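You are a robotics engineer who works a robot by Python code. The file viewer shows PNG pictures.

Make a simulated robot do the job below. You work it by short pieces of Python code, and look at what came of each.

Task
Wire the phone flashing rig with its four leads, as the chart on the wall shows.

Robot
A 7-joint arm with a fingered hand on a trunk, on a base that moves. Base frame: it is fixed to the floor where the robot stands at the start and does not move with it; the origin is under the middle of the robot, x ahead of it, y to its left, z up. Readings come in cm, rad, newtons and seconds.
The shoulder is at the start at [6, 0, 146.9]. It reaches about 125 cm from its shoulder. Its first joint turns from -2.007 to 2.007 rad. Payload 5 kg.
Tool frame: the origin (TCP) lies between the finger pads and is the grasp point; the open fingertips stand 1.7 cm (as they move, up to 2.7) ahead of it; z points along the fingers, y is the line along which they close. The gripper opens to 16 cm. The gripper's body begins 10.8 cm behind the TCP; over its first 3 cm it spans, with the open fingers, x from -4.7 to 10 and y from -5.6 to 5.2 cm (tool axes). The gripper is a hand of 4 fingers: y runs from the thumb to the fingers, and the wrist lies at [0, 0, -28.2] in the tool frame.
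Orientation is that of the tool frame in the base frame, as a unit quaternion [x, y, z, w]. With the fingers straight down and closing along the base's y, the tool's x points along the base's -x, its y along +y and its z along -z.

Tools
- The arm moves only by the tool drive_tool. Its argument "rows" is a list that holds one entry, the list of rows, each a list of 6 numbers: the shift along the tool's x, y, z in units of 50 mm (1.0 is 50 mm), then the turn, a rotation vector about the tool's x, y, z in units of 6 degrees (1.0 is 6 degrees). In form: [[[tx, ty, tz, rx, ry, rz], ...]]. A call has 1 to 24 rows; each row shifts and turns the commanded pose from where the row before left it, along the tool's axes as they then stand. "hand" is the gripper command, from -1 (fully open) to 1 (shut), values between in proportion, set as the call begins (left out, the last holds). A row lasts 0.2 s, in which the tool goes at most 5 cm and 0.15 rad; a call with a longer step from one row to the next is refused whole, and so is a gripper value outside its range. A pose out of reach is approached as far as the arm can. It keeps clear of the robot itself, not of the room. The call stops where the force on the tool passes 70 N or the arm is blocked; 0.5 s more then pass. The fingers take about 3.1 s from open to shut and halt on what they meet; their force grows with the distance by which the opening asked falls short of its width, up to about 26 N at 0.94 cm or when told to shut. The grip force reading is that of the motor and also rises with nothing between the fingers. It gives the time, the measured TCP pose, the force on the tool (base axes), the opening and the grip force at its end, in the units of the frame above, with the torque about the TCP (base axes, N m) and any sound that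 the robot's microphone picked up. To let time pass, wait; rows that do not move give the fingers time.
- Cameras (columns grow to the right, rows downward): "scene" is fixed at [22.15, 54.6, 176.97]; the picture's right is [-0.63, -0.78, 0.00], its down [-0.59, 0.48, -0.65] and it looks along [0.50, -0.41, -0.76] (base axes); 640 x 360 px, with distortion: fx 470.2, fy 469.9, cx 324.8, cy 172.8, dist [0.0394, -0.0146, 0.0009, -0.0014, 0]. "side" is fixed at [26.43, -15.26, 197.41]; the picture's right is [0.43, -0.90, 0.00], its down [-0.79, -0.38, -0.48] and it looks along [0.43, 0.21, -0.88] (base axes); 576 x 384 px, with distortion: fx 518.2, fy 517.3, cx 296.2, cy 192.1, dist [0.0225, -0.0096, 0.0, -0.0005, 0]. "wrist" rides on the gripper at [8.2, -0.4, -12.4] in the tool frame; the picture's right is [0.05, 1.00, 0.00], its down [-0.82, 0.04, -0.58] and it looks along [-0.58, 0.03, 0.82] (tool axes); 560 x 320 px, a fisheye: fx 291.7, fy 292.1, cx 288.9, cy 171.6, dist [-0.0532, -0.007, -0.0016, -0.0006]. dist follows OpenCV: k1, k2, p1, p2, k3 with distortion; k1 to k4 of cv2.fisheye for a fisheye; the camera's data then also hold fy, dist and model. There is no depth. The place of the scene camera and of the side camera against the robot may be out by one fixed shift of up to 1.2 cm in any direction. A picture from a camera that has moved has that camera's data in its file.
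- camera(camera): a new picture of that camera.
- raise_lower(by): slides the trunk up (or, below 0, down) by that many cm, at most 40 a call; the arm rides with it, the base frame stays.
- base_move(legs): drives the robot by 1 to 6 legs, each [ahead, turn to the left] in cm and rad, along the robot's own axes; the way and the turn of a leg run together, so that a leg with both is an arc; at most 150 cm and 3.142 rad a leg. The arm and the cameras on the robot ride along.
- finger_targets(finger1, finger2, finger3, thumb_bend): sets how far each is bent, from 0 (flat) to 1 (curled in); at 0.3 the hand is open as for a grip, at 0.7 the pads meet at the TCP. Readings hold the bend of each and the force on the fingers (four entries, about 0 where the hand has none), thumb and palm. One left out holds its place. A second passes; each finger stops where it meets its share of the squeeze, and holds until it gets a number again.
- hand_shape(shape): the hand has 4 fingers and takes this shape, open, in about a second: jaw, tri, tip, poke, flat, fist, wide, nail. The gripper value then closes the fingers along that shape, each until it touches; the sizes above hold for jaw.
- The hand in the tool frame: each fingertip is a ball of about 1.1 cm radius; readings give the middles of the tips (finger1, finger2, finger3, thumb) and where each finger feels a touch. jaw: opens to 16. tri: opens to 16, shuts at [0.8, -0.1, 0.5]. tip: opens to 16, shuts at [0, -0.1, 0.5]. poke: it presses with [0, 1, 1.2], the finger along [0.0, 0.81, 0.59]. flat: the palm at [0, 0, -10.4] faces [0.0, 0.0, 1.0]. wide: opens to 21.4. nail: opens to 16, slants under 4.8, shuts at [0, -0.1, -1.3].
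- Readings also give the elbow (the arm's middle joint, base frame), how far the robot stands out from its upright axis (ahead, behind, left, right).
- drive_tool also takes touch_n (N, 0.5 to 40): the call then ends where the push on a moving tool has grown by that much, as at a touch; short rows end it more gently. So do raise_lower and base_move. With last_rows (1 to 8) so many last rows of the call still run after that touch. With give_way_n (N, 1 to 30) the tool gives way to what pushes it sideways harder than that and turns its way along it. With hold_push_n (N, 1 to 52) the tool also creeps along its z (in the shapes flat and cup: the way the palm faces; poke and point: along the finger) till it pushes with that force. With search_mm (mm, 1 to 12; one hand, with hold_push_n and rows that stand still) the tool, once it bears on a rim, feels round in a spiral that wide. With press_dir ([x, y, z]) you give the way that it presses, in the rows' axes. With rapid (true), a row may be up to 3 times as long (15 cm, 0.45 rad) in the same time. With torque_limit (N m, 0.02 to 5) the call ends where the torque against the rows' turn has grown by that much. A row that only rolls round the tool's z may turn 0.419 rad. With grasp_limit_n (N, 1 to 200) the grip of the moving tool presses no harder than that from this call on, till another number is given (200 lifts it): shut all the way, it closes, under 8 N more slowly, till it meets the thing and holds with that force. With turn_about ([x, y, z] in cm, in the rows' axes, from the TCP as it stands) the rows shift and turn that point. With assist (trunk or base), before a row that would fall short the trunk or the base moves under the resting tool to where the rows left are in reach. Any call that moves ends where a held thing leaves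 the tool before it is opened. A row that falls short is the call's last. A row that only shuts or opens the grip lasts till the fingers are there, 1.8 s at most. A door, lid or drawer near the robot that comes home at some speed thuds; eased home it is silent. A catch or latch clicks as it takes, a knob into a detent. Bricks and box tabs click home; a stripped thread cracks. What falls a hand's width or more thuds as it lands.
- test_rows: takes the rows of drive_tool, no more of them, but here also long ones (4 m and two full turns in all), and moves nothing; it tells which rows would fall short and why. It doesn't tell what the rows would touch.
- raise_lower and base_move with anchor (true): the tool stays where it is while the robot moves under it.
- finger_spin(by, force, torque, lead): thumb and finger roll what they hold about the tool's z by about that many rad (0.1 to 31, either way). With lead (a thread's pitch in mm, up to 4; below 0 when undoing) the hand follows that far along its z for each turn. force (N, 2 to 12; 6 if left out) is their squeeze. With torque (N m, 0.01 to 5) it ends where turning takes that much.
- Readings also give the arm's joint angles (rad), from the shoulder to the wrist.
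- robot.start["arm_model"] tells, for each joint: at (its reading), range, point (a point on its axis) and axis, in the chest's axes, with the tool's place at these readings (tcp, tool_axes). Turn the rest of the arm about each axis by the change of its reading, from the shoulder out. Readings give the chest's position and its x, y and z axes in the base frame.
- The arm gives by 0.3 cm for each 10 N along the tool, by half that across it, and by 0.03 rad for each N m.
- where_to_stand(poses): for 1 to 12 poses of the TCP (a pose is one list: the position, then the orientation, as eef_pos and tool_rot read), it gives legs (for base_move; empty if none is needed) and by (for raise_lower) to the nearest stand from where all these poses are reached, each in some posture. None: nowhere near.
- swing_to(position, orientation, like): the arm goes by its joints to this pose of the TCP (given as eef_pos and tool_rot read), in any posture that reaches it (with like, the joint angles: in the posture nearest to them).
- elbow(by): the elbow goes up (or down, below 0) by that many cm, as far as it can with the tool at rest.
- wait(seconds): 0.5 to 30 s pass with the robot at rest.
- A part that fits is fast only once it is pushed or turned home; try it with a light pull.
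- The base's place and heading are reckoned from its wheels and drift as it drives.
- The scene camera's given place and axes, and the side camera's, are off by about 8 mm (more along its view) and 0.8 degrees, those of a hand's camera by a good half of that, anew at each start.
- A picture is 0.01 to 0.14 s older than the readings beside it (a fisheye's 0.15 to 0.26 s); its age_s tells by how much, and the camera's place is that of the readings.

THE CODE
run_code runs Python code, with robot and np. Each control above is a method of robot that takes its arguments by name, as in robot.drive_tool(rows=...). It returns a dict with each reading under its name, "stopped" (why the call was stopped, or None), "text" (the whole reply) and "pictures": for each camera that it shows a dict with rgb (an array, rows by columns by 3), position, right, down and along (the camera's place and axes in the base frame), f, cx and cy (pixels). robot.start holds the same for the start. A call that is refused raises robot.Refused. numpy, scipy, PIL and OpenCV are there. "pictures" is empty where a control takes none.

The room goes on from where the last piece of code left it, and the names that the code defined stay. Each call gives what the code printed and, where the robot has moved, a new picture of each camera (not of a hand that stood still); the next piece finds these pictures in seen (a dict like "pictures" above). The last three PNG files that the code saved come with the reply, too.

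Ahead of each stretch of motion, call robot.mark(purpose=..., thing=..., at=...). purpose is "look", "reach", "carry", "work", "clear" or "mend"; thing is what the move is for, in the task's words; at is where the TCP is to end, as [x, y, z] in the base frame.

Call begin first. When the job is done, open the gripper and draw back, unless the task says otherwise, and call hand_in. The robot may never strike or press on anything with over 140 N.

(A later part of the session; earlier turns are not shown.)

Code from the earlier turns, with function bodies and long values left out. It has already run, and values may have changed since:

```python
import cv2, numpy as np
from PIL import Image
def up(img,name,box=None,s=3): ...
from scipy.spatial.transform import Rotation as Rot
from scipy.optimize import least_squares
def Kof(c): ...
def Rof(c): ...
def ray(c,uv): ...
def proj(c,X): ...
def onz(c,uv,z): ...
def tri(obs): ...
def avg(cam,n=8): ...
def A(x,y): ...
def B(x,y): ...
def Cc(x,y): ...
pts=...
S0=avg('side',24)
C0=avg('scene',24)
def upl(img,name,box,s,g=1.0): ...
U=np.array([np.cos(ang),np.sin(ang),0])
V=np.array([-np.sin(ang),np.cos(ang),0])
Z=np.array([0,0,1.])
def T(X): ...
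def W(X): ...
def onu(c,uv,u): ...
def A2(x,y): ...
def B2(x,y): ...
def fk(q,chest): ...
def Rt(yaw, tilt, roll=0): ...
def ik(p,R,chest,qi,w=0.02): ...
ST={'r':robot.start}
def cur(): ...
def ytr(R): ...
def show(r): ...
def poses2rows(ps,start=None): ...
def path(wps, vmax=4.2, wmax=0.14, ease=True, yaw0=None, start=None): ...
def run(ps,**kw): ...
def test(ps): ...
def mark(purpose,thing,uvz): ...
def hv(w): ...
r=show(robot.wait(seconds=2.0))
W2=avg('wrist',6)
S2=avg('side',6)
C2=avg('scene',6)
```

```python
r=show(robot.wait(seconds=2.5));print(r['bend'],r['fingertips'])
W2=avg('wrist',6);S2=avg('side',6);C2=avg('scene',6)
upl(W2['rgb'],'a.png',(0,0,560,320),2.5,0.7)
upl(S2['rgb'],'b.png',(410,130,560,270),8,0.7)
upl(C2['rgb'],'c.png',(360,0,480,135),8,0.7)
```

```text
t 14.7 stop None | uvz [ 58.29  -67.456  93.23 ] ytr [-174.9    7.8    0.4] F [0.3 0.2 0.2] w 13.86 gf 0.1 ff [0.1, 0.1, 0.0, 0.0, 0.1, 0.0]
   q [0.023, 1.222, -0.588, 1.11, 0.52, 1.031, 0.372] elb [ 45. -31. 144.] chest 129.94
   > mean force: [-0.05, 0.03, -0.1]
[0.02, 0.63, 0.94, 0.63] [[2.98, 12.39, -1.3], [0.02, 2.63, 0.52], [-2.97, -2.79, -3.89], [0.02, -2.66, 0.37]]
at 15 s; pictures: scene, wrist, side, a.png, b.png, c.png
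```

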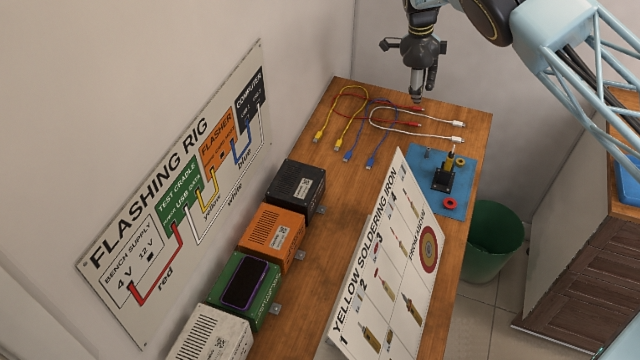

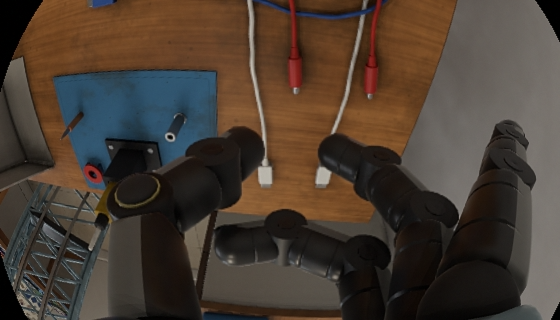

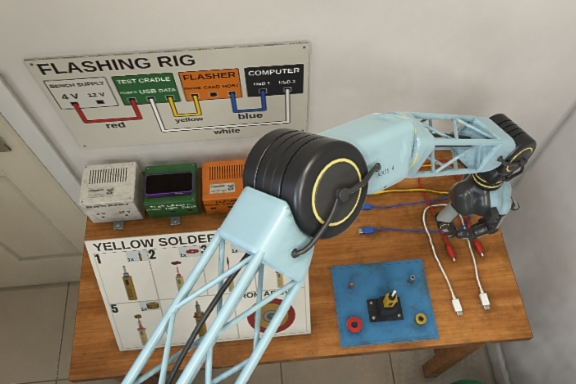

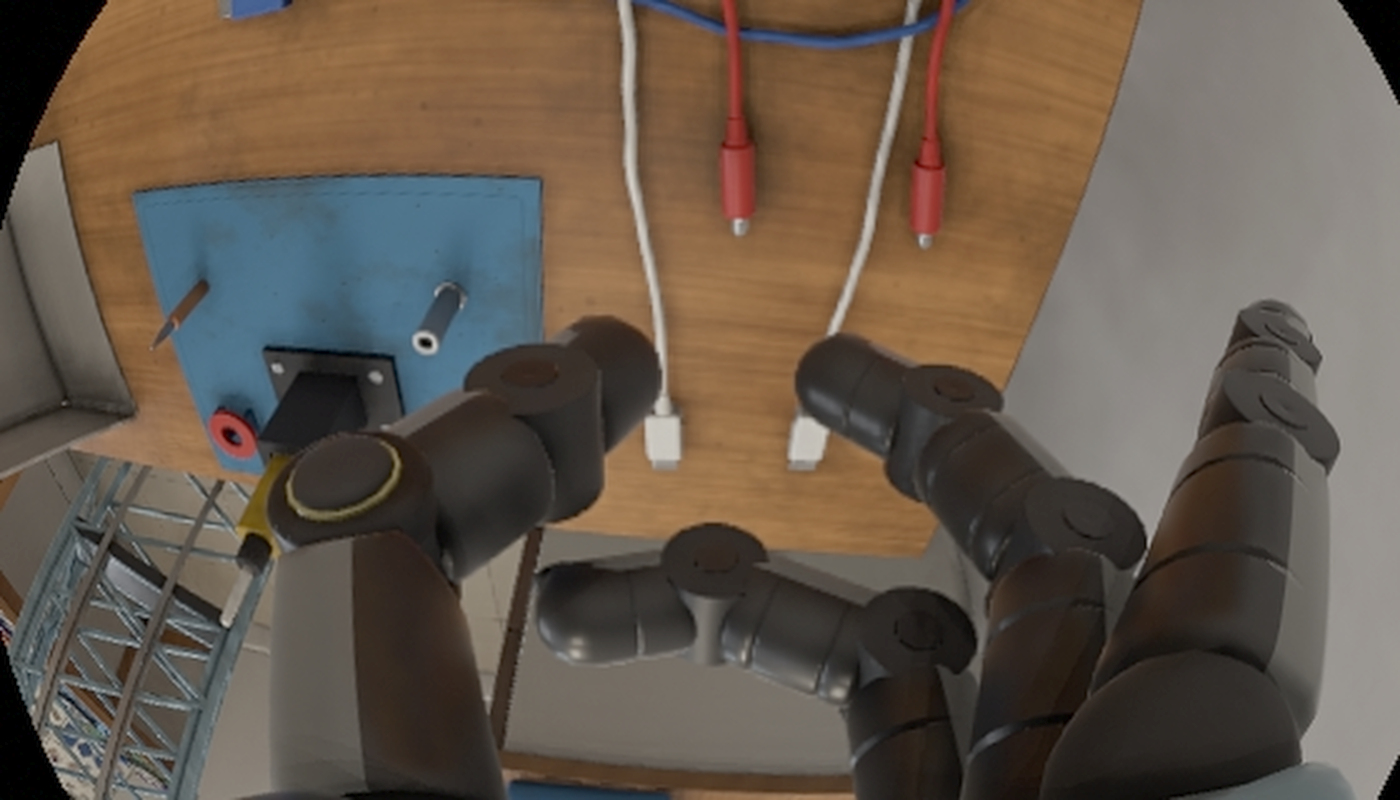

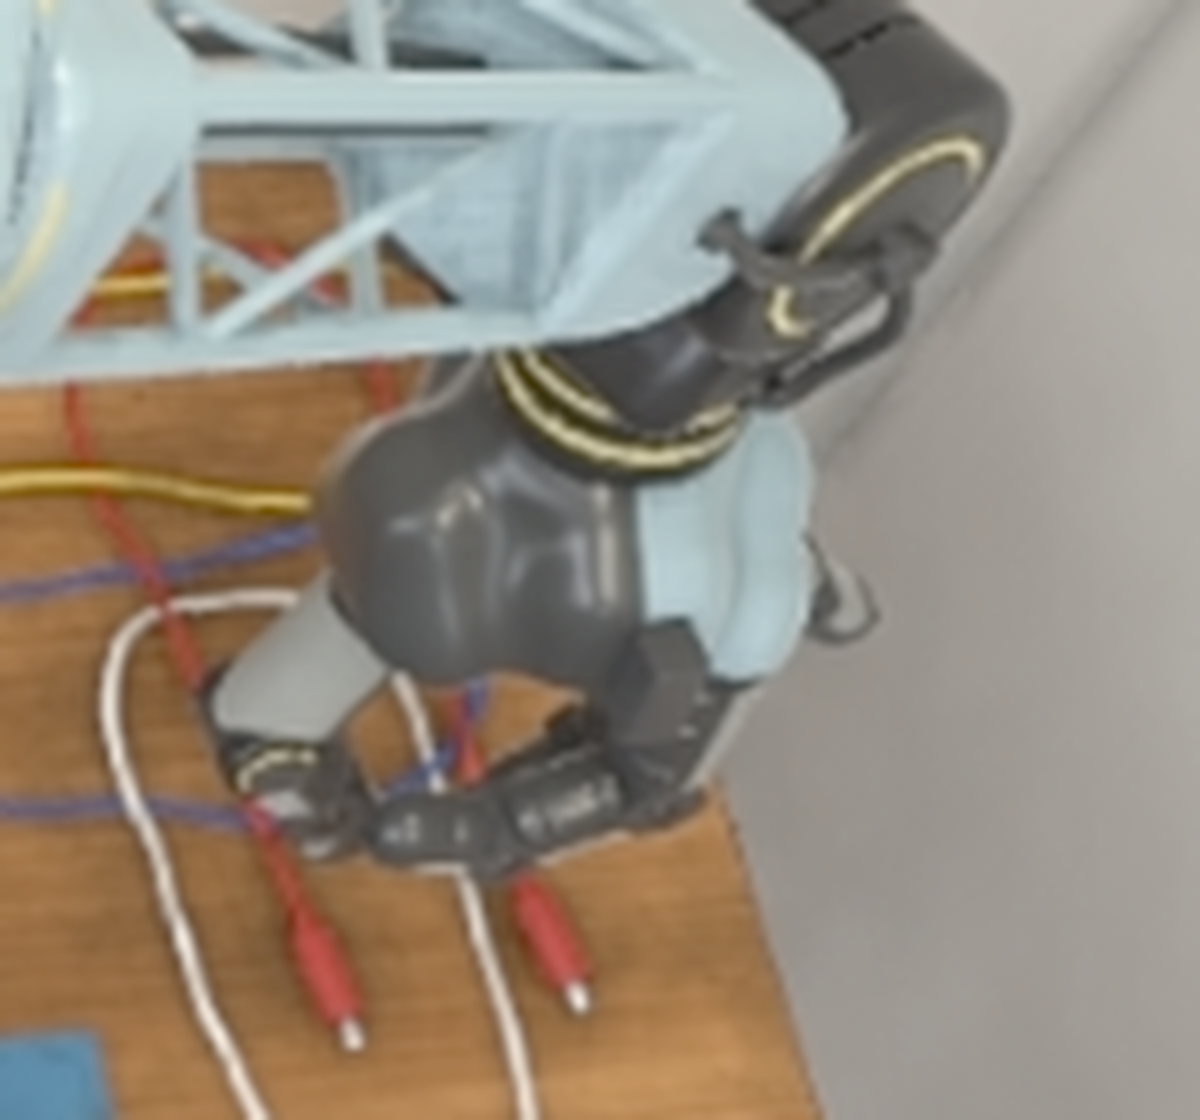

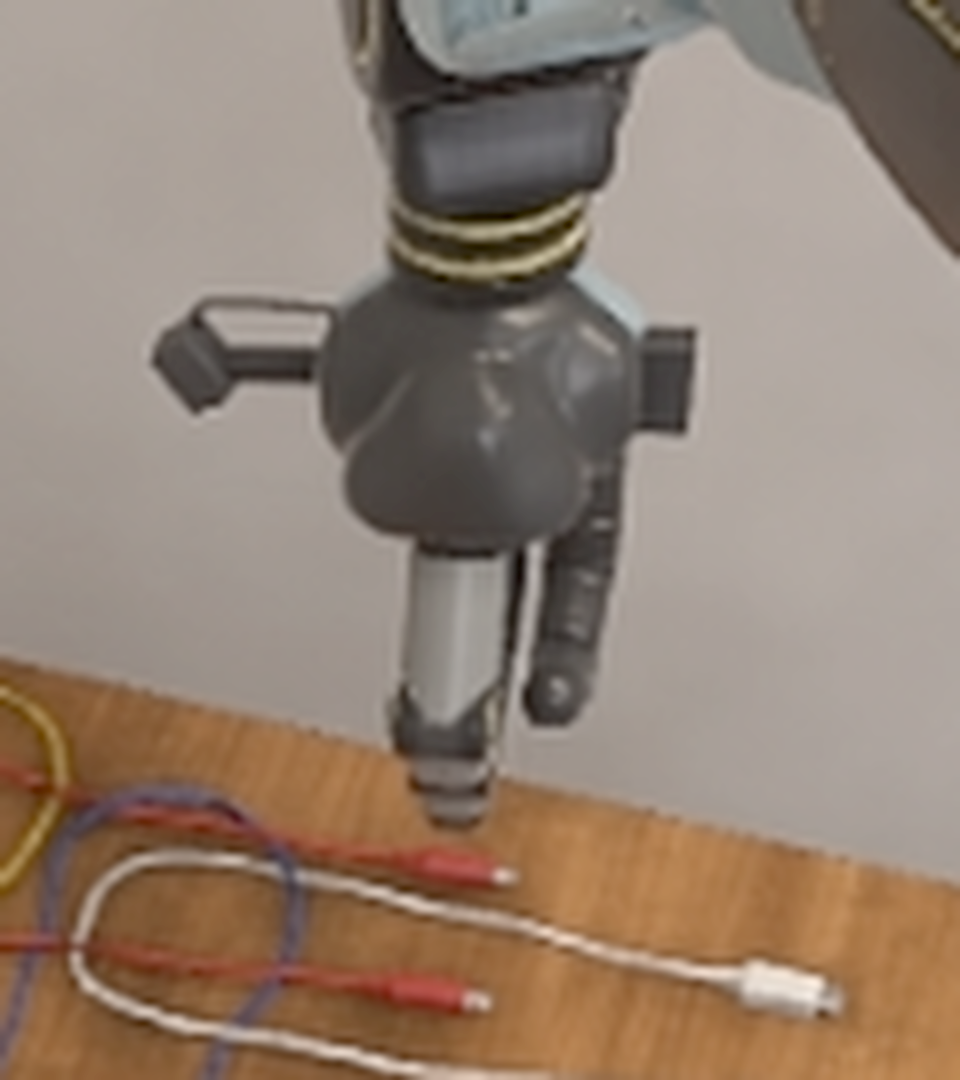

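```python
def intool(c,r=None):
    p,R=cur() if r is None else (np.array(r['eef_pos']),Rot.from_quat(r['tool_rot']).as_matrix())
    d=dict(c);d['position']=R.T@(c['position']-p)
    for k in('right','down','along'): d[k]=R.T@c[k]
    return d
WT=intool(W2);print(WT['position'],WT['right'],WT['down'],WT['along'])
def circ(c,X,rad,n=60):
    d=np.array(X)-c['position'];L=np.linalg.norm(d);d/=L
    a=np.cross(d,[0,1,0.01]);a/=np.linalg.norm(a);b=np.cross(d,a);t=np.linspace(0,2*np.pi,n)
    s=rad/L
    return proj(c,c['position']+np.sqrt(1-s*s)*d+s*(np.outer(np.cos(t),a)+np.outer(np.sin(t),b)))
def overlay(img,name,box,s,polys=(),pts=(),g=0.7,grid=0):
    im=cv2.resize(img[box[1]:box[3],box[0]:box[2]],None,fx=s,fy=s,interpolation=cv2.INTER_LANCZOS4)
    im=np.ascontiguousarray((255*(im/255.)**g).astype(np.uint8))
    f=lambda p:((np.array(p)-box[:2]+.5)*s-.5)
    for P_ in polys: cv2.polylines(im,[(f(P_)*8).round().astype(np.int32)],False,(0,255,0),1,cv2.LINE_AA,3)
    for p in pts: cv2.drawMarker(im,tuple(int(x) for x in f(p).round()),(0,255,255),cv2.MARKER_CROSS,12,1)
    if grid:
        for x in range(-(-box[0]//grid)*grid,box[2],grid):
            X=int(f((x,0))[0]);cv2.line(im,(X,0),(X,10),(255,255,0),1);cv2.putText(im,str(x),(X-14,24),0,.45,(255,255,0),1)
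        for y in range(-(-box[1]//grid)*grid,box[3],grid):
            Y=int(f((0,y))[1]);cv2.line(im,(0,Y),(10,Y),(255,255,0),1);cv2.putText(im,str(y),(12,Y+5),0,.45,(255,255,0),1)
    Image.fromarray(im).save(name)
tips=np.array(ST['r']['fingertips'])
overlay(W2['rgb'],'a.png',(170,105,410,285),5.5,[circ(WT,t,1.1) for t in tips],[proj(WT,t) for t in tips],0.55,20)
overlay(W2['rgb'],'b.png',(450,100,560,200),6,[circ(WT,t,1.1) for t in tips],[proj(WT,t) for t in tips],0.55,20)
def onx(c,uv,x):
    d=ray(c,uv);o=c['position'];return o+d*(x-o[0])/d[0]
for k,uv,x in [('thDIP',(533,374),1.3),('thPIP',(343,472),1.5),('f2DIP',(950,388),1.15),('f2PIP',(1086,515),1.25),('f3DIP',(715,558),-1.85),('f3PIP',(917,628),-1.75)]:
    print(k,onx(WT,(np.array(uv)+.5)/2.5-.5,x))
```

```text
[  8.241  -0.21  -12.369] [0.048 0.999 0.004] [-0.815  0.042 -0.577] [-0.577  0.025  0.816]
thDIP [ 1.3   -3.464 -1.004]
thPIP [ 1.5   -5.923 -4.414]
f2DIP [ 1.15   4.573 -0.587]
f2PIP [ 1.25   6.026 -4.454]
f3DIP [-1.85   0.083 -2.399]
f3PIP [-1.75   3.776 -4.216]
at 15 s; pictures: a.png, b.png
```

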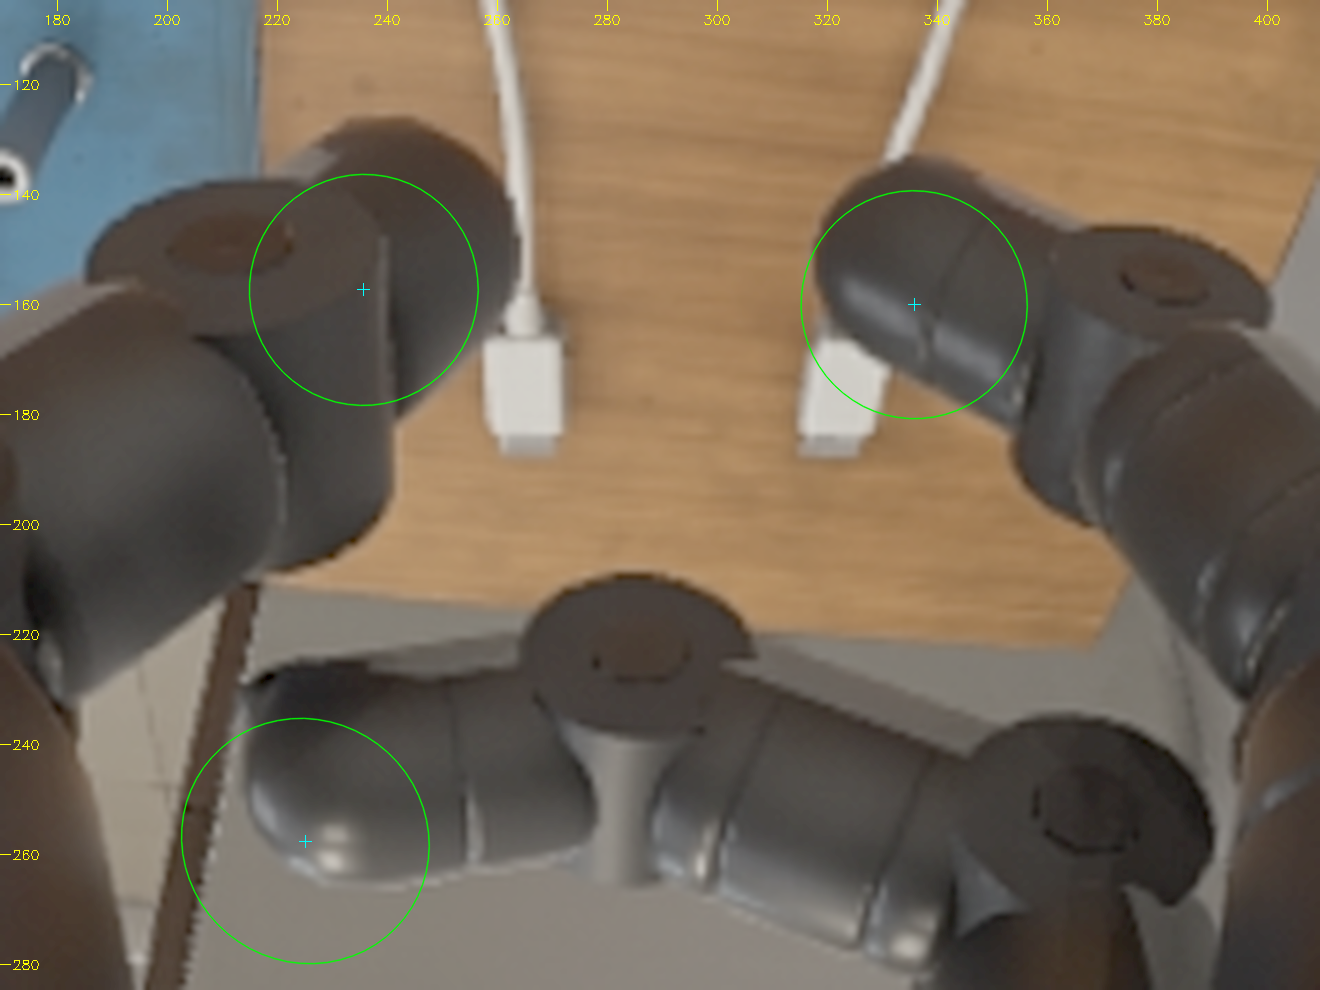

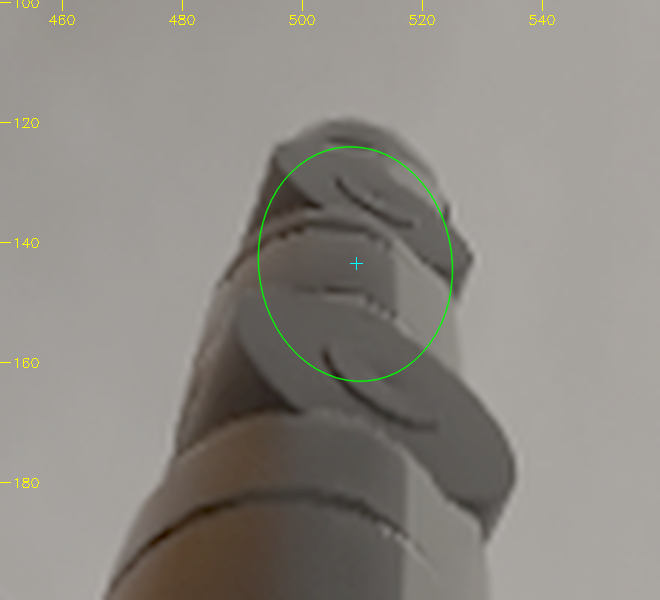

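```python
R_W2=ST['r']
W0=robot.start['pictures']['wrist']
overlay(W0['rgb'],'a.png',(235,170,455,320),6,g=0.6,grid=10)
overlay(W2['rgb'],'b.png',(40,0,400,230),3.8,g=0.7,grid=10)
overlay(S0['rgb'],'c.png',(320,225,545,355),6,g=0.8,grid=10)
```

```text
at 15 s; pictures: a.png, b.png, c.png
```

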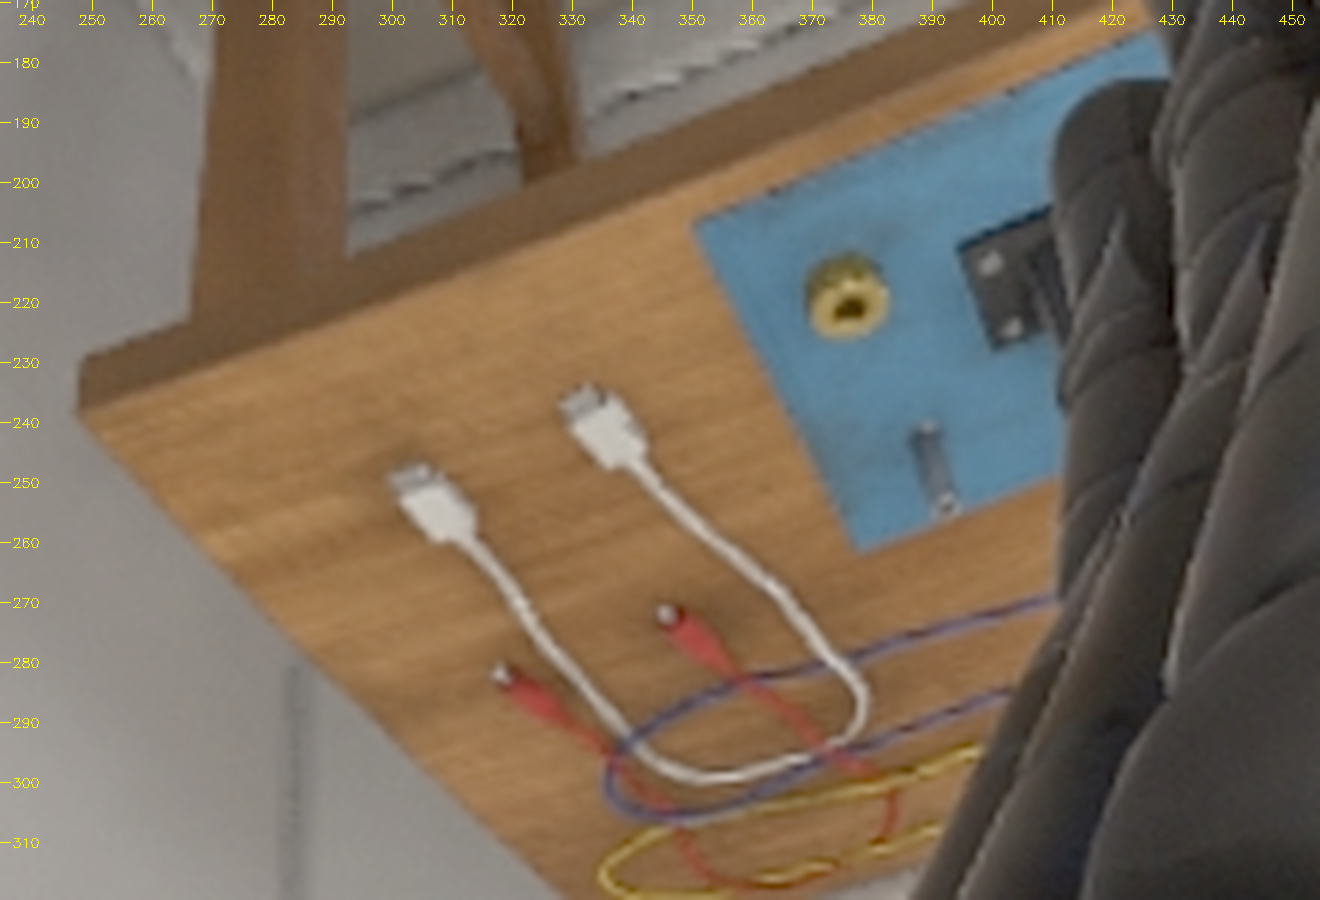

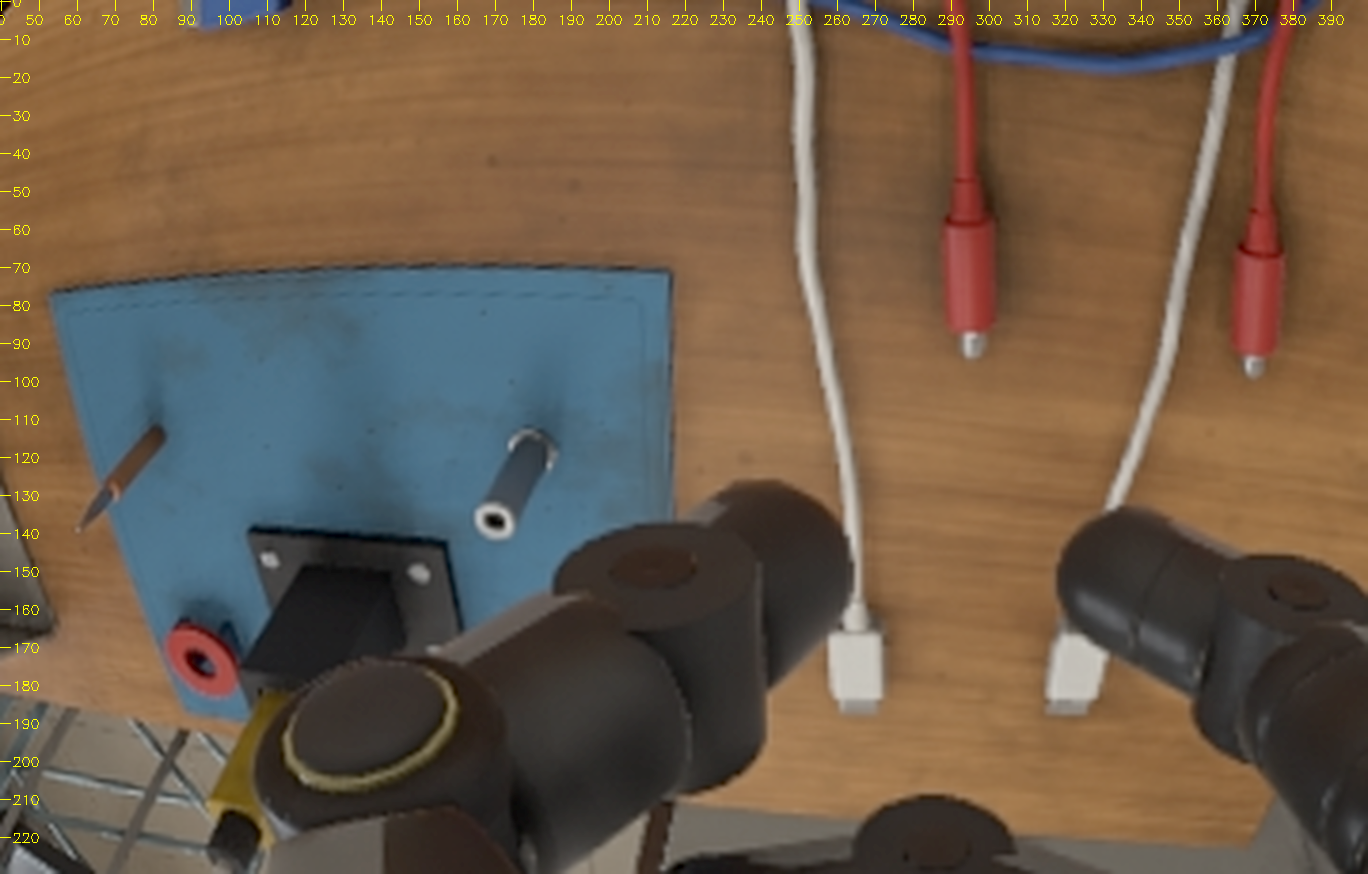

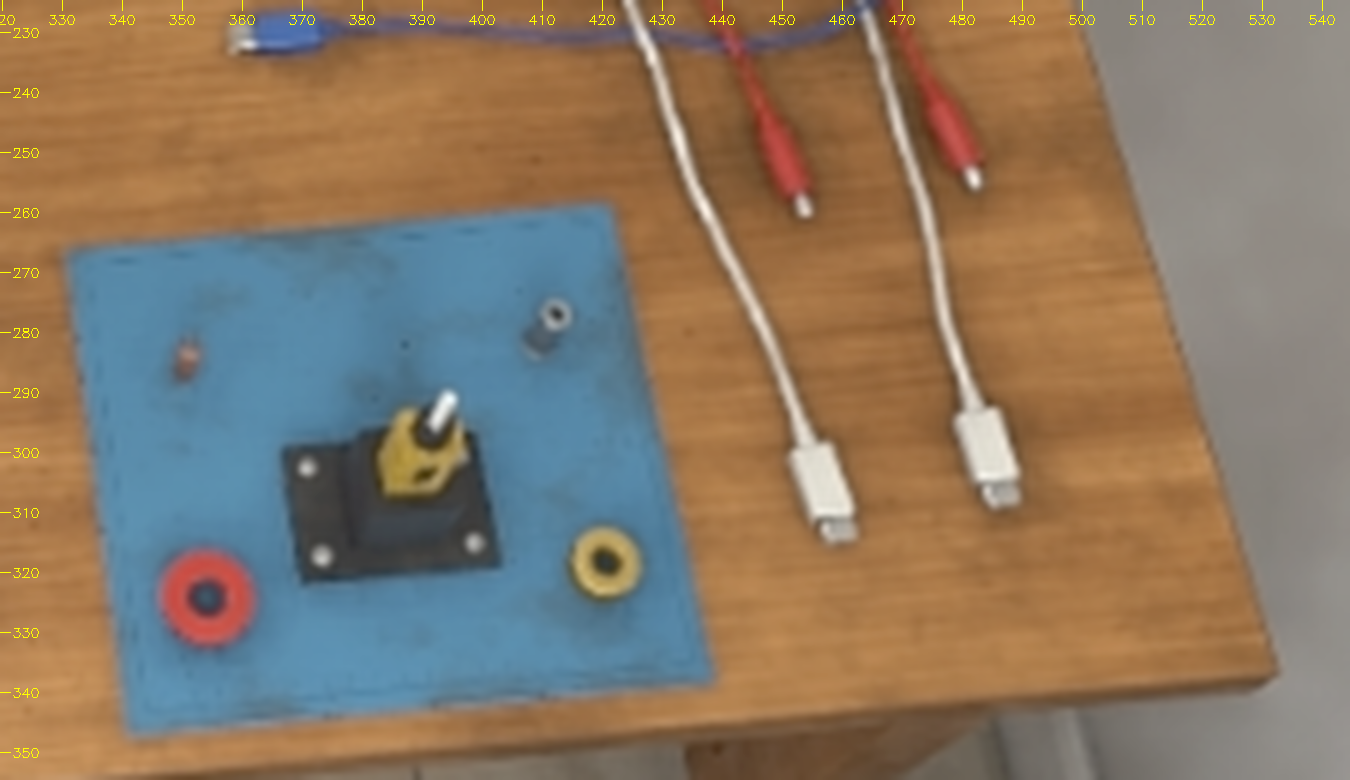

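```python
def zz(box,s): return lambda x,y:np.array([(x+.5)/s-.5+box[0],(y+.5)/s-.5+box[1]])
VIEWS={'S':(S0,None),'C':(C0,None),'W0':(W0,robot.start),'W2':(W2,R_W2)}
print(intool(W0,robot.start)['position'],intool(W0,robot.start)['along'],intool(W0,robot.start)['right'])
OBS=[]
for k,(a,b) in pts.items():
    sg=1.0 if k[:3] in('yel','blu','red','wh1','wh2','blk') else .5
    OBS+= [(k,'S',np.array(a),sg),(k,'C',np.array(b),sg)]
fa=zz((235,170),6);fb=zz((40,0),3.8);fc=zz((320,225),6)
for k,p in {'tab near right':(76,412),'mat NR':(692,222),'mat FR':(862,553),'nut':(850,307),'scrNR':(990,262),'scrFR':(1012,329),'sleeve':(946,504),'red1':(666,614),'red2':(500,675)}.items(): OBS.append((k,'W0',fa(*p),.6))
for k,p in {'tab near right':(1252,845),'mat FR':(671,272),'mat FL':(52,294),'mat NL':(188,714),'scrFL':(270,559),'scrFR':(420,573),'sleeve':(495,521),'ring':(200,661),'red1':(973,354),'red2':(1254,373)}.items(): OBS.append((k,'W2',fb(*p),.6))
for k,p in {'mat FL':(66,253),'scrFL':(307,467),'scrNR':(474,543),'nut':(606,561),'sleeve':(556,314),'ring':(207,597)}.items(): OBS.append((k,'S',fc(*p),.4))
for k,p in {'nut':(1201,394),'sleeve':(1105,357),'ring':(1170,519)}.items(): OBS.append((k,'C',np.array(Cc(*p)),.6))
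TIPOBS=[(tips[1],(337.5,153),2.),(tips[2],(234,246),3.),(tips[3],(240,150),2.)]
NOM=dict(WT);NOM['position']=np.array([8.2,-.4,-12.4])
def offs(c,x):
    d=dict(c);R=Rof(c);d['position']=c['position']+R@x[:3];R2=R@Rot.from_rotvec(np.radians(x[3:6])).as_matrix()
    d['right'],d['down'],d['along']=R2.T;return d
def wcam(r,x,sl=None):
    # wrist camera in the base frame, from tool pose reading and calibrated mount
    p=np.array(r['eef_pos'],float);R=Rot.from_quat(r['tool_rot']).as_matrix()
    if sl is not None: p=p+sl[:3];R=Rot.from_rotvec(np.radians(sl[3:])).as_matrix()@R
    c=offs(NOM,x);c['position']=p+R@c['position']
    for k in('right','down','along'): c[k]=R@c[k]
    return c
CAL={};PT={};ZT=['tab near right','tab far right'];ZM=['mat FR','mat FL','mat NR','mat NL']
def BA(extra=None,verbose=True):
    names=sorted({o[0] for o in OBS if sum(p[0]==o[0] for p in OBS)>1});wv=[v for v in VIEWS if VIEWS[v][1] is not None]
    X0=[PT[n] if n in PT else tri([(VIEWS[o[1]][0],o[2]) for o in OBS if o[0]==n])[0] for n in names]
    ob={v:[o for o in OBS if o[1]==v and o[0] in names] for v in VIEWS}
    n0=18+6*len(wv)
    def cams(x):
        c={'S':offs(S0,x[0:6]),'C':offs(C0,x[6:12])}
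        for i,v in enumerate(wv): c[v]=wcam(VIEWS[v][1],x[12:18],x[18+6*i:24+6*i])
        return c
    def f(x):
        c=cams(x);X=dict(zip(names,x[n0:].reshape(-1,3)));res=[]
        for v in VIEWS:
            if ob[v]: res.append(((proj(c[v],np.array([X[o[0]] for o in ob[v]]))-np.array([o[2] for o in ob[v]]))/np.array([o[3] for o in ob[v]])[:,None]).ravel())
        ct=offs(NOM,x[12:18])
        for t,uv,s in TIPOBS: res.append((proj(ct,t)-uv)/s)
        res.append(x[:18]/np.array([.7,.7,1,.6,.6,.6]*2+[.35,.35,.35,.4,.4,.4]))
        res.append(x[18:n0]/np.tile([.1,.1,.1,.15,.15,.15],len(wv)))
        res.append(np.diff([X[n][2] for n in ZM])/.05);res.append(np.diff([X[n][2] for n in ZT])/.05)
        if extra: res.append(np.array(extra(X)))
        return np.concatenate(res)
    s=least_squares(f,np.r_[np.zeros(n0),np.ravel(X0)],loss='soft_l1');x=s.x
    CAL.update(S=x[0:6],C=x[6:12],W=x[12:18],cams=cams(x));PT.update(zip(names,x[n0:].reshape(-1,3)))
    if verbose:
        print('cost',s.cost,'S',x[:6],'C',x[6:12],'W',x[12:18]);print('slack',dict(zip(wv,x[18:n0].reshape(-1,6).round(2))))
        for o in OBS:
            if o[0] in names:
                e=proj(CAL['cams'][o[1]],PT[o[0]])-o[2]
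                if np.abs(e).max()>1.2: print('  res',o[0],o[1],e)
BA()
for n in PT: print(n,T(PT[n]))
print(offs(NOM,CAL['W'])['position'],[proj(offs(NOM,CAL['W']),t)-uv for t,uv,s in TIPOBS])
```

```text
[  8.075  -0.54  -12.444] [-0.578  0.03   0.815] [0.053 0.999 0.   ]
cost 10.15439449422407 S [ 0.204  0.363 -0.458 -0.091  0.051 -0.349] C [-0.051  0.065  0.206  0.042  0.165 -0.483] W [ 0.045  0.415 -0.338  0.192 -0.131 -0.016]
slack {'W0': array([ 0.  ,  0.02,  0.04,  0.02, -0.02,  0.02]), 'W2': array([-0.  , -0.01, -0.04,  0.07, -0.03, -0.03])}
blk top BL [ 84.066 -23.24   87.99 ]
blk top BR [ 84.103 -35.66   88.473]
blk top FL [ 73.114 -23.423  88.623]
blk top FR [ 73.292 -35.616  88.841]
blu1 [ 71.869 -46.874  80.712]
blu2 [ 65.072 -46.541  80.716]
chart TL [ 87.006  18.584 122.706]
chart TR [ 87.369 -35.405 122.859]
iron tip [ 45.321 -49.864  94.45 ]
mat FL [ 56.586 -38.891  80.24 ]
mat FR [ 56.88  -60.759  80.261]
mat NL [ 37.723 -39.071  80.258]
mat NR [ 37.954 -60.937  80.245]
nut [ 42.383 -57.471  81.601]
red1 [ 55.715 -68.315  80.896]
red2 [ 56.367 -75.359  80.851]
ring [ 42.255 -42.401  81.511]
scrFL [ 46.981 -46.965  80.984]
scrFR [ 47.033 -52.801  81.033]
scrNR [ 43.617 -52.842  80.927]
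sign BR [ 41.294 -32.686  80.461]
sign TL [ 55.887   9.622 106.753]
sign TR [ 56.26  -32.382 106.855]
sleeve [ 51.355 -56.83   83.696]
tab far right [ 87.628 -81.707  79.914]
tab near right [ 36.701 -81.986  79.913]
tabG [71.665 -1.478 80.468]
tabK [ 71.863 -29.476  80.508]
tabO [ 71.879 -15.545  80.383]
wh1 [ 42.745 -66.788  80.507]
wh2 [ 43.593 -73.281  80.544]
yel1 tip [ 82.346 -50.629  80.816]
yel2 tip [ 75.409 -49.578  81.085]
[  8.059  -0.346 -12.915] [array([ 0.511, -0.275]), array([-4.491,  1.808]), array([ 0.188, -0.088])]
at 15 s; pictures: none, as the robot has not moved
```

```python
c=CAL['cams']['W2']
for k,p,z in [('tip',(973,358),80.6),('front',(971,330),80.9),('rear',(968,220),80.9),('relief',(966,180),80.7),('L',(944,280),80.55),('R',(995,280),80.55),('whiteL',(806,240),80.2),('whiteR',(1180,280),80.2),('cord',(957,0),80.2),
              ('w1 rearL',(828,634),80.8),('w1 rearR',(881,634),80.8),('w1 frontL',(832,699),80.8),('w1 frontR',(884,699),80.8),('w1 tipL',(841,712),80.6),('w1 tipR',(877,712),80.6)]:
    print(k,T(onz(c,fb(*p),z)))
```

```text
tip [ 55.454 -68.362  80.6  ]
front [ 56.363 -68.176  80.9  ]
rear [ 59.196 -67.694  80.9  ]
relief [ 60.113 -67.519  80.7  ]
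L [ 57.443 -67.377  80.55 ]
R [ 57.615 -68.57   80.55 ]
whiteL [ 57.965 -64.006  80.2  ]
whiteR [ 58.249 -73.045  80.2  ]
cord [ 64.323 -66.732  80.2  ]
w1 rearL [ 46.052 -65.472  80.8  ]
w1 rearR [ 46.268 -67.019  80.8  ]
w1 frontL [ 43.365 -65.761  80.8  ]
w1 frontR [ 43.599 -67.363  80.8  ]
w1 tipL [ 42.619 -66.077  80.6  ]
w1 tipR [ 42.786 -67.208  80.6  ]
at 15 s; pictures: none, as the robot has not moved
```

```python
TILT=17.
def tcp_for(ball,yaw,tilt=TILT,roll=0): return T(W(ball)-Rt(yaw,tilt,roll)@np.array([0,-.0,.45]))
def ball():
    p,R=cur();t=np.array(ST['r']['fingertips']);return T(p+R@np.array([0,0,.45]))
def wp(b,yaw,tilt=TILT,roll=0): return list(tcp_for(b,yaw,tilt,roll))+[yaw,tilt,roll]
def snap(n=5):
    c=avg('wrist',n);d=wcam(ST['r'],CAL['W']);d['rgb']=c['rgb'];d['r']=ST['r'];d['raw']=c;return d
mark('reach','red lead, first plug',(58.8,-67.8,81.5))
show(robot.finger_targets(finger2=0.655,thumb_bend=0.655))
r=run(path([wp((58.8,-67.76,83.6),-170)],vmax=3));print(r['bend'],r['fingertips'],ball())
W3=snap();overlay(W3['rgb'],'a.png',(170,60,410,270),5,g=0.7,grid=10)
```

```text
t 15.8 stop None | uvz [ 58.29  -67.456  93.23 ] ytr [-174.9    7.8    0.4] F [0.3 0.4 0.2] w 13.44 gf 0.1 ff [0.0, 0.0, 0.0, 0.0, 0.1, 0.1]
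   q [0.023, 1.222, -0.588, 1.11, 0.52, 1.031, 0.372] elb [ 45. -31. 144.] chest 129.94
   > mean force: [-0.12, -0.06, -0.08]
t 17.4 stop None | uvz [ 59.05  -67.603  83.95 ] ytr [-170.2   17.2   -0.2] F [ 0.6 -0.4 -0.7] w 13.5 gf 0.1 ff [0.1, 0.1, 0.0, 0.0, 0.0, 0.0]
   q [0.017, 1.438, -0.616, 0.878, 0.428, 1.115, 0.449] elb [ 47. -31. 133.] chest 129.95
   > joints allow a turn about the tool's z of: [2.793, -3.84]
[0.02, 0.65, 1.0, 0.65] [[2.98, 12.39, -1.3], [0.0, 2.12, 0.62], [-3.04, -2.51, -5.31], [-0.01, -2.3, 0.39]] [ 58.919 -67.625  83.52 ]
at 17 s; pictures: scene, wrist, side, a.png
```

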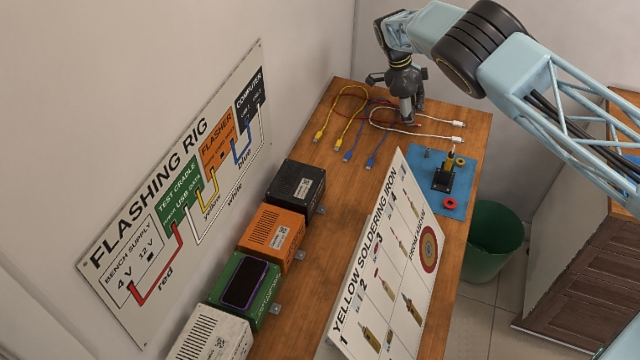

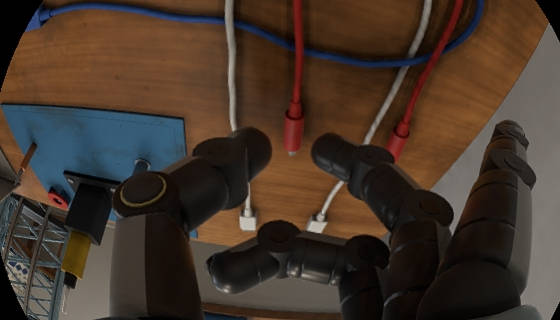

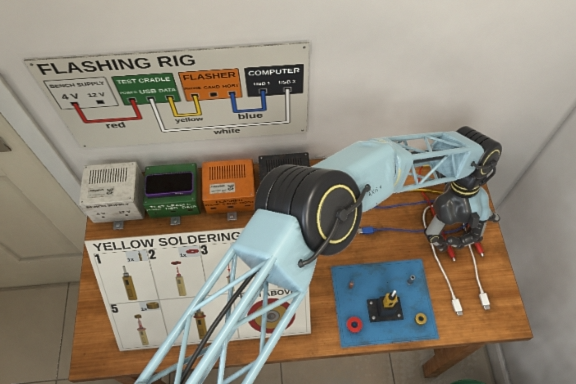

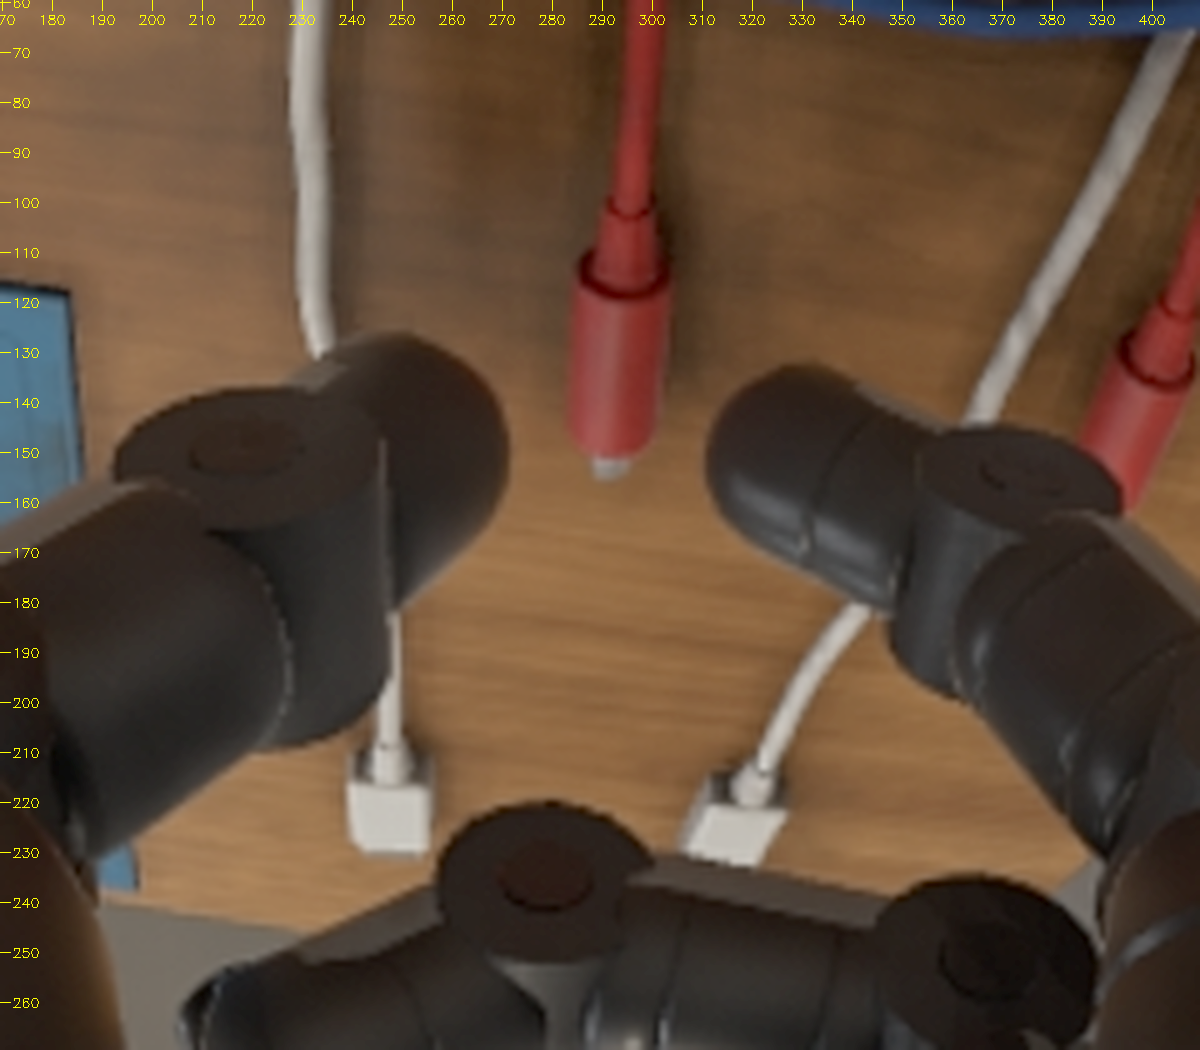

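```python
WC=offs(NOM,CAL['W'])
print('f3 DIP',onx(WC,(279,235),-1.9),'PIP',onx(WC,(367,251),-1.8),'f2DIP',onx(WC,(374,154),1.1),'thDIP',onx(WC,(219,149),1.3))
print('rear top',*[T(x) if i==0 else x for i,x in enumerate(tri([(W3,np.array((294,118.7))),(CAL['cams']['W2'],fb(968,224))]))])
for k,p,z in [('rear top',(294,118.7),81.2),('rear c',(294.3,113.3),80.6),('L',(284.7,118),80.6),('R',(303.8,118),80.6),('front top',(291.7,151),81.2),('tip top',(291.6,155.3),80.87)]:
    print(k,T(onz(W3,p,z)))
print(T(onz(W3,(183.6,117.6),80.25)),T(PT['mat FR']),T(onz(W3,(197.3,237.3),80.25)),T(PT['mat NR']))
```

```text
f3 DIP [-1.9   -0.386 -3.82 ] PIP [-1.8    3.59  -4.818] f2DIP [ 1.1    4.049 -1.213] thDIP [ 1.3   -3.284 -1.726]
rear top [ 59.215 -67.725  81.196] [array([-0.6,  0. ]), array([ 0.4, -0. ])]
rear top [ 59.228 -67.76   81.2  ]
rear c [ 59.135 -67.794  80.6  ]
L [ 58.627 -67.311  80.6  ]
R [ 58.903 -68.441  80.6  ]
front top [ 56.434 -68.253  81.2  ]
tip top [ 55.642 -68.419  80.87 ]
[ 57.033 -60.804  80.25 ] [ 56.88  -60.759  80.261] [ 37.842 -60.869  80.25 ] [ 37.954 -60.937  80.245]
at 17 s; pictures: none, as the robot has not moved
```

```python
r=run(path([wp((58.85,-67.85,82.0),-170)],vmax=1.0)+path([wp((58.85,-67.85,80.8),-170)],vmax=.25,ease=False,start=(W(tcp_for((58.85,-67.85,82.0),-170)),Rt(-170,TILT))),touch_n=2.5);print(r['fingertips'],ball())
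print(r['text'])
W4=snap();overlay(W4['rgb'],'a.png',(210,90,370,230),7,g=0.7,grid=10)
```

```text
t 19.4 stop stopped in row 7: the force on the tool changed by as much as was asked; the commanded pose now lies on the row's line, as far along as the tool got | uvz [ 58.816 -67.941  81.99 ] ytr [-170.2   17.2   -0.3] F [0.2 0.3 2. ] w 13.51 gf 0.8 ff [0.0, 0.0, 0.0, 0.0, 1.0, 0.0]
   q [0.031, 1.471, -0.609, 0.845, 0.428, 1.112, 0.456] elb [ 46. -32. 132.] chest 129.94
   > touch: [-, -, -, [0.83, -2.63, 1.91]]
   > joints allow a turn about the tool's z of: [2.793, -3.84]
   > stopped in row 7: the force on the tool changed by as much as was asked; the commanded pose now lies on the row's line, as far along as the tool got
[[2.98, 12.39, -1.3], [0.0, 2.12, 0.62], [-3.04, -2.51, -5.31], [-0.01, -2.3, 0.39]] [ 58.685 -67.961  81.56 ]
t: 19.4
eef_pos: [85.21, -28.54, 81.99]
tool_rot: [0.928, 0.342, -0.141, 0.049]
contact_force: [0.0, 0.3, 2.0]
torque: [-0.03, 0.03, -0.04]
grip_width: 13.51
finger_force: 0.8
shape: fingers
bend: [0.02, 0.65, 1.0, 0.65]
finger forces: [0.0, 0.0, 0.0, 0.0, 1.0, 0.0]
fingertips: [[2.98, 12.39, -1.3], [0.0, 2.12, 0.62], [-3.04, -2.51, -5.31], [-0.01, -2.3, 0.39]]
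touch: [-, -, -, [0.83, -2.63, 1.91]]
joint angles: [0.031, 1.471, -0.609, 0.845, 0.428, 1.112, 0.456]
elbow: [56.0, -4.18, 131.6]
joints allow a turn about the tool's z of: [2.793, -3.84]
trunk travel left (down, up): [-65.4, 33.6]
robot x, y, heading: [0.2, 0.26, -0.003]
stands out: [98.1, 31.0, 35.0, 37.6]
chest position: [-0.06, 0.01, 129.94]
chest axes: [[1.0, 0.0, -0.0001], [0.0, 1.0, 0.0], [0.0001, 0.0, 1.0]]
stopped in row 7: the force on the tool changed by as much as was asked; the commanded pose now lies on the row's line, as far along as the tool got
at 19 s; pictures: scene, wrist, side, a.png
```

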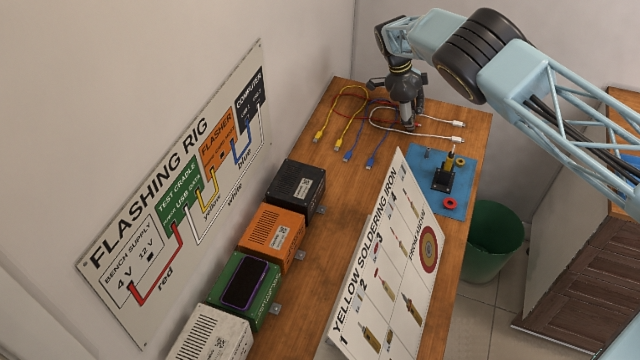

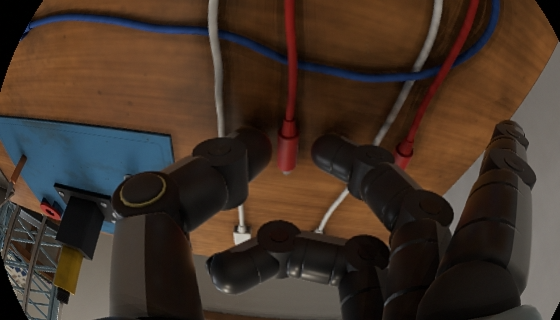

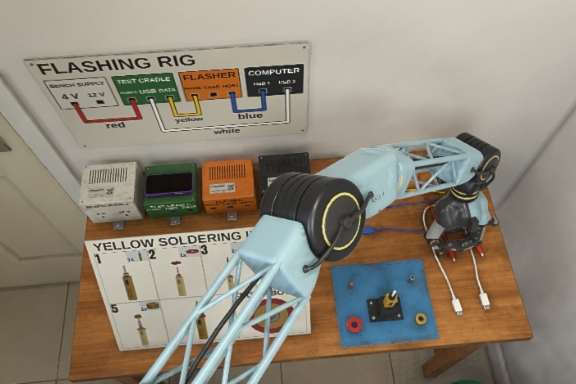

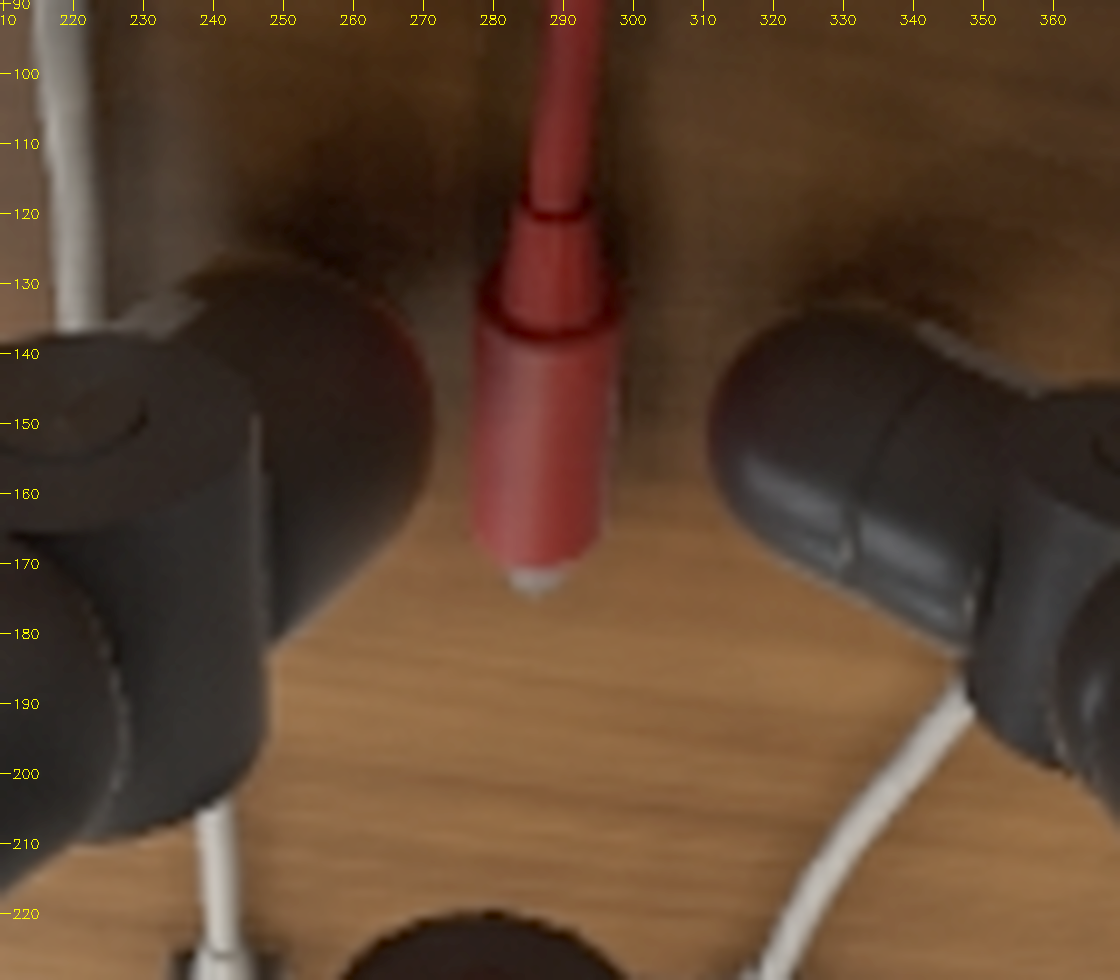

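```python
ZT0=79.92
def totool(X):
    p,R=cur();return (np.array(X)-p)@R
def rel(X):
    # plug-aligned coordinates about the pinch: forward, left, up
    p,R=cur();y=np.radians(ytr(R)[0]);a=np.cos(y)*U+np.sin(y)*V;d=np.array(X)-W(ball());return np.array([d@a,d@np.cross(Z,a),d[2]])
for k,p,z in [('rear top',(287.7,138.7),ZT0+1.2),('rear c',(288.1,133),ZT0+.6),('front top',(286.2,170.6),ZT0+1.2),('tip top',(286,174.8),ZT0+.87)]:
    X=onz(W4,p,z);print(k,T(X),rel(X))
```

```text
rear top [ 59.165 -67.734  81.12 ] [-0.513 -0.142 -0.44 ]
rear c [ 59.005 -67.774  80.52 ] [-0.348 -0.13  -1.04 ]
front top [ 56.452 -68.224  81.12 ] [ 2.245 -0.122 -0.44 ]
tip top [ 55.61  -68.378  80.79 ] [ 3.101 -0.114 -0.77 ]
at 19 s; pictures: none, as the robot has not moved
```

```python
r=show(robot.finger_targets(finger2=0.70,thumb_bend=0.70));print(r['bend'],r['fingertips'])
r=show(robot.wait(seconds=0.6));print(r['bend'],r['fingertips'])
W5=snap();overlay(W5['rgb'],'a.png',(210,90,370,230),7,g=0.7,grid=10)
```

```text
t 20.4 stop None | uvz [ 58.88 -67.99  82.28] ytr [-170.1   17.1   -0.4] F [-0.2  1.3  4.9] w 12.81 gf 1.9 ff [0.0, 0.5, 0.0, 0.1, 4.5, 0.0]
   q [0.033, 1.47, -0.609, 0.84, 0.426, 1.117, 0.456] elb [ 46. -32. 131.] chest 129.92
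   > mean force: [-1.0, 0.62, 3.31]
   > touch: [-, [0.2, 0.3, 1.13], -, [0.74, -1.65, 1.97]]
[0.02, 0.7, 1.0, 0.7] [[2.98, 12.39, -1.3], [0.05, 0.98, 0.47], [-3.04, -2.51, -5.31], [-0.06, -1.52, 0.62]]
t 21.1 stop None | uvz [ 58.89  -68.031  82.23 ] ytr [-170.1   17.1   -0.3] F [0.2 0.1 3.3] w 12.7 gf 1.8 ff [0.1, 2.2, 0.1, 0.1, 1.6, 0.0]
   q [0.031, 1.47, -0.609, 0.841, 0.426, 1.114, 0.457] elb [ 46. -32. 131.] chest 129.92
   > mean force: [0.35, 0.64, 4.16]
   > touch: [-, [0.2, 0.41, 1.3], -, [0.19, -0.53, 1.15]]
[0.02, 0.69, 1.0, 0.7] [[2.98, 12.39, -1.3], [0.09, 1.12, 0.8], [-3.04, -2.51, -5.31], [0.0, -1.39, 0.6]]
at 22 s; pictures: scene, wrist, side, a.png
```

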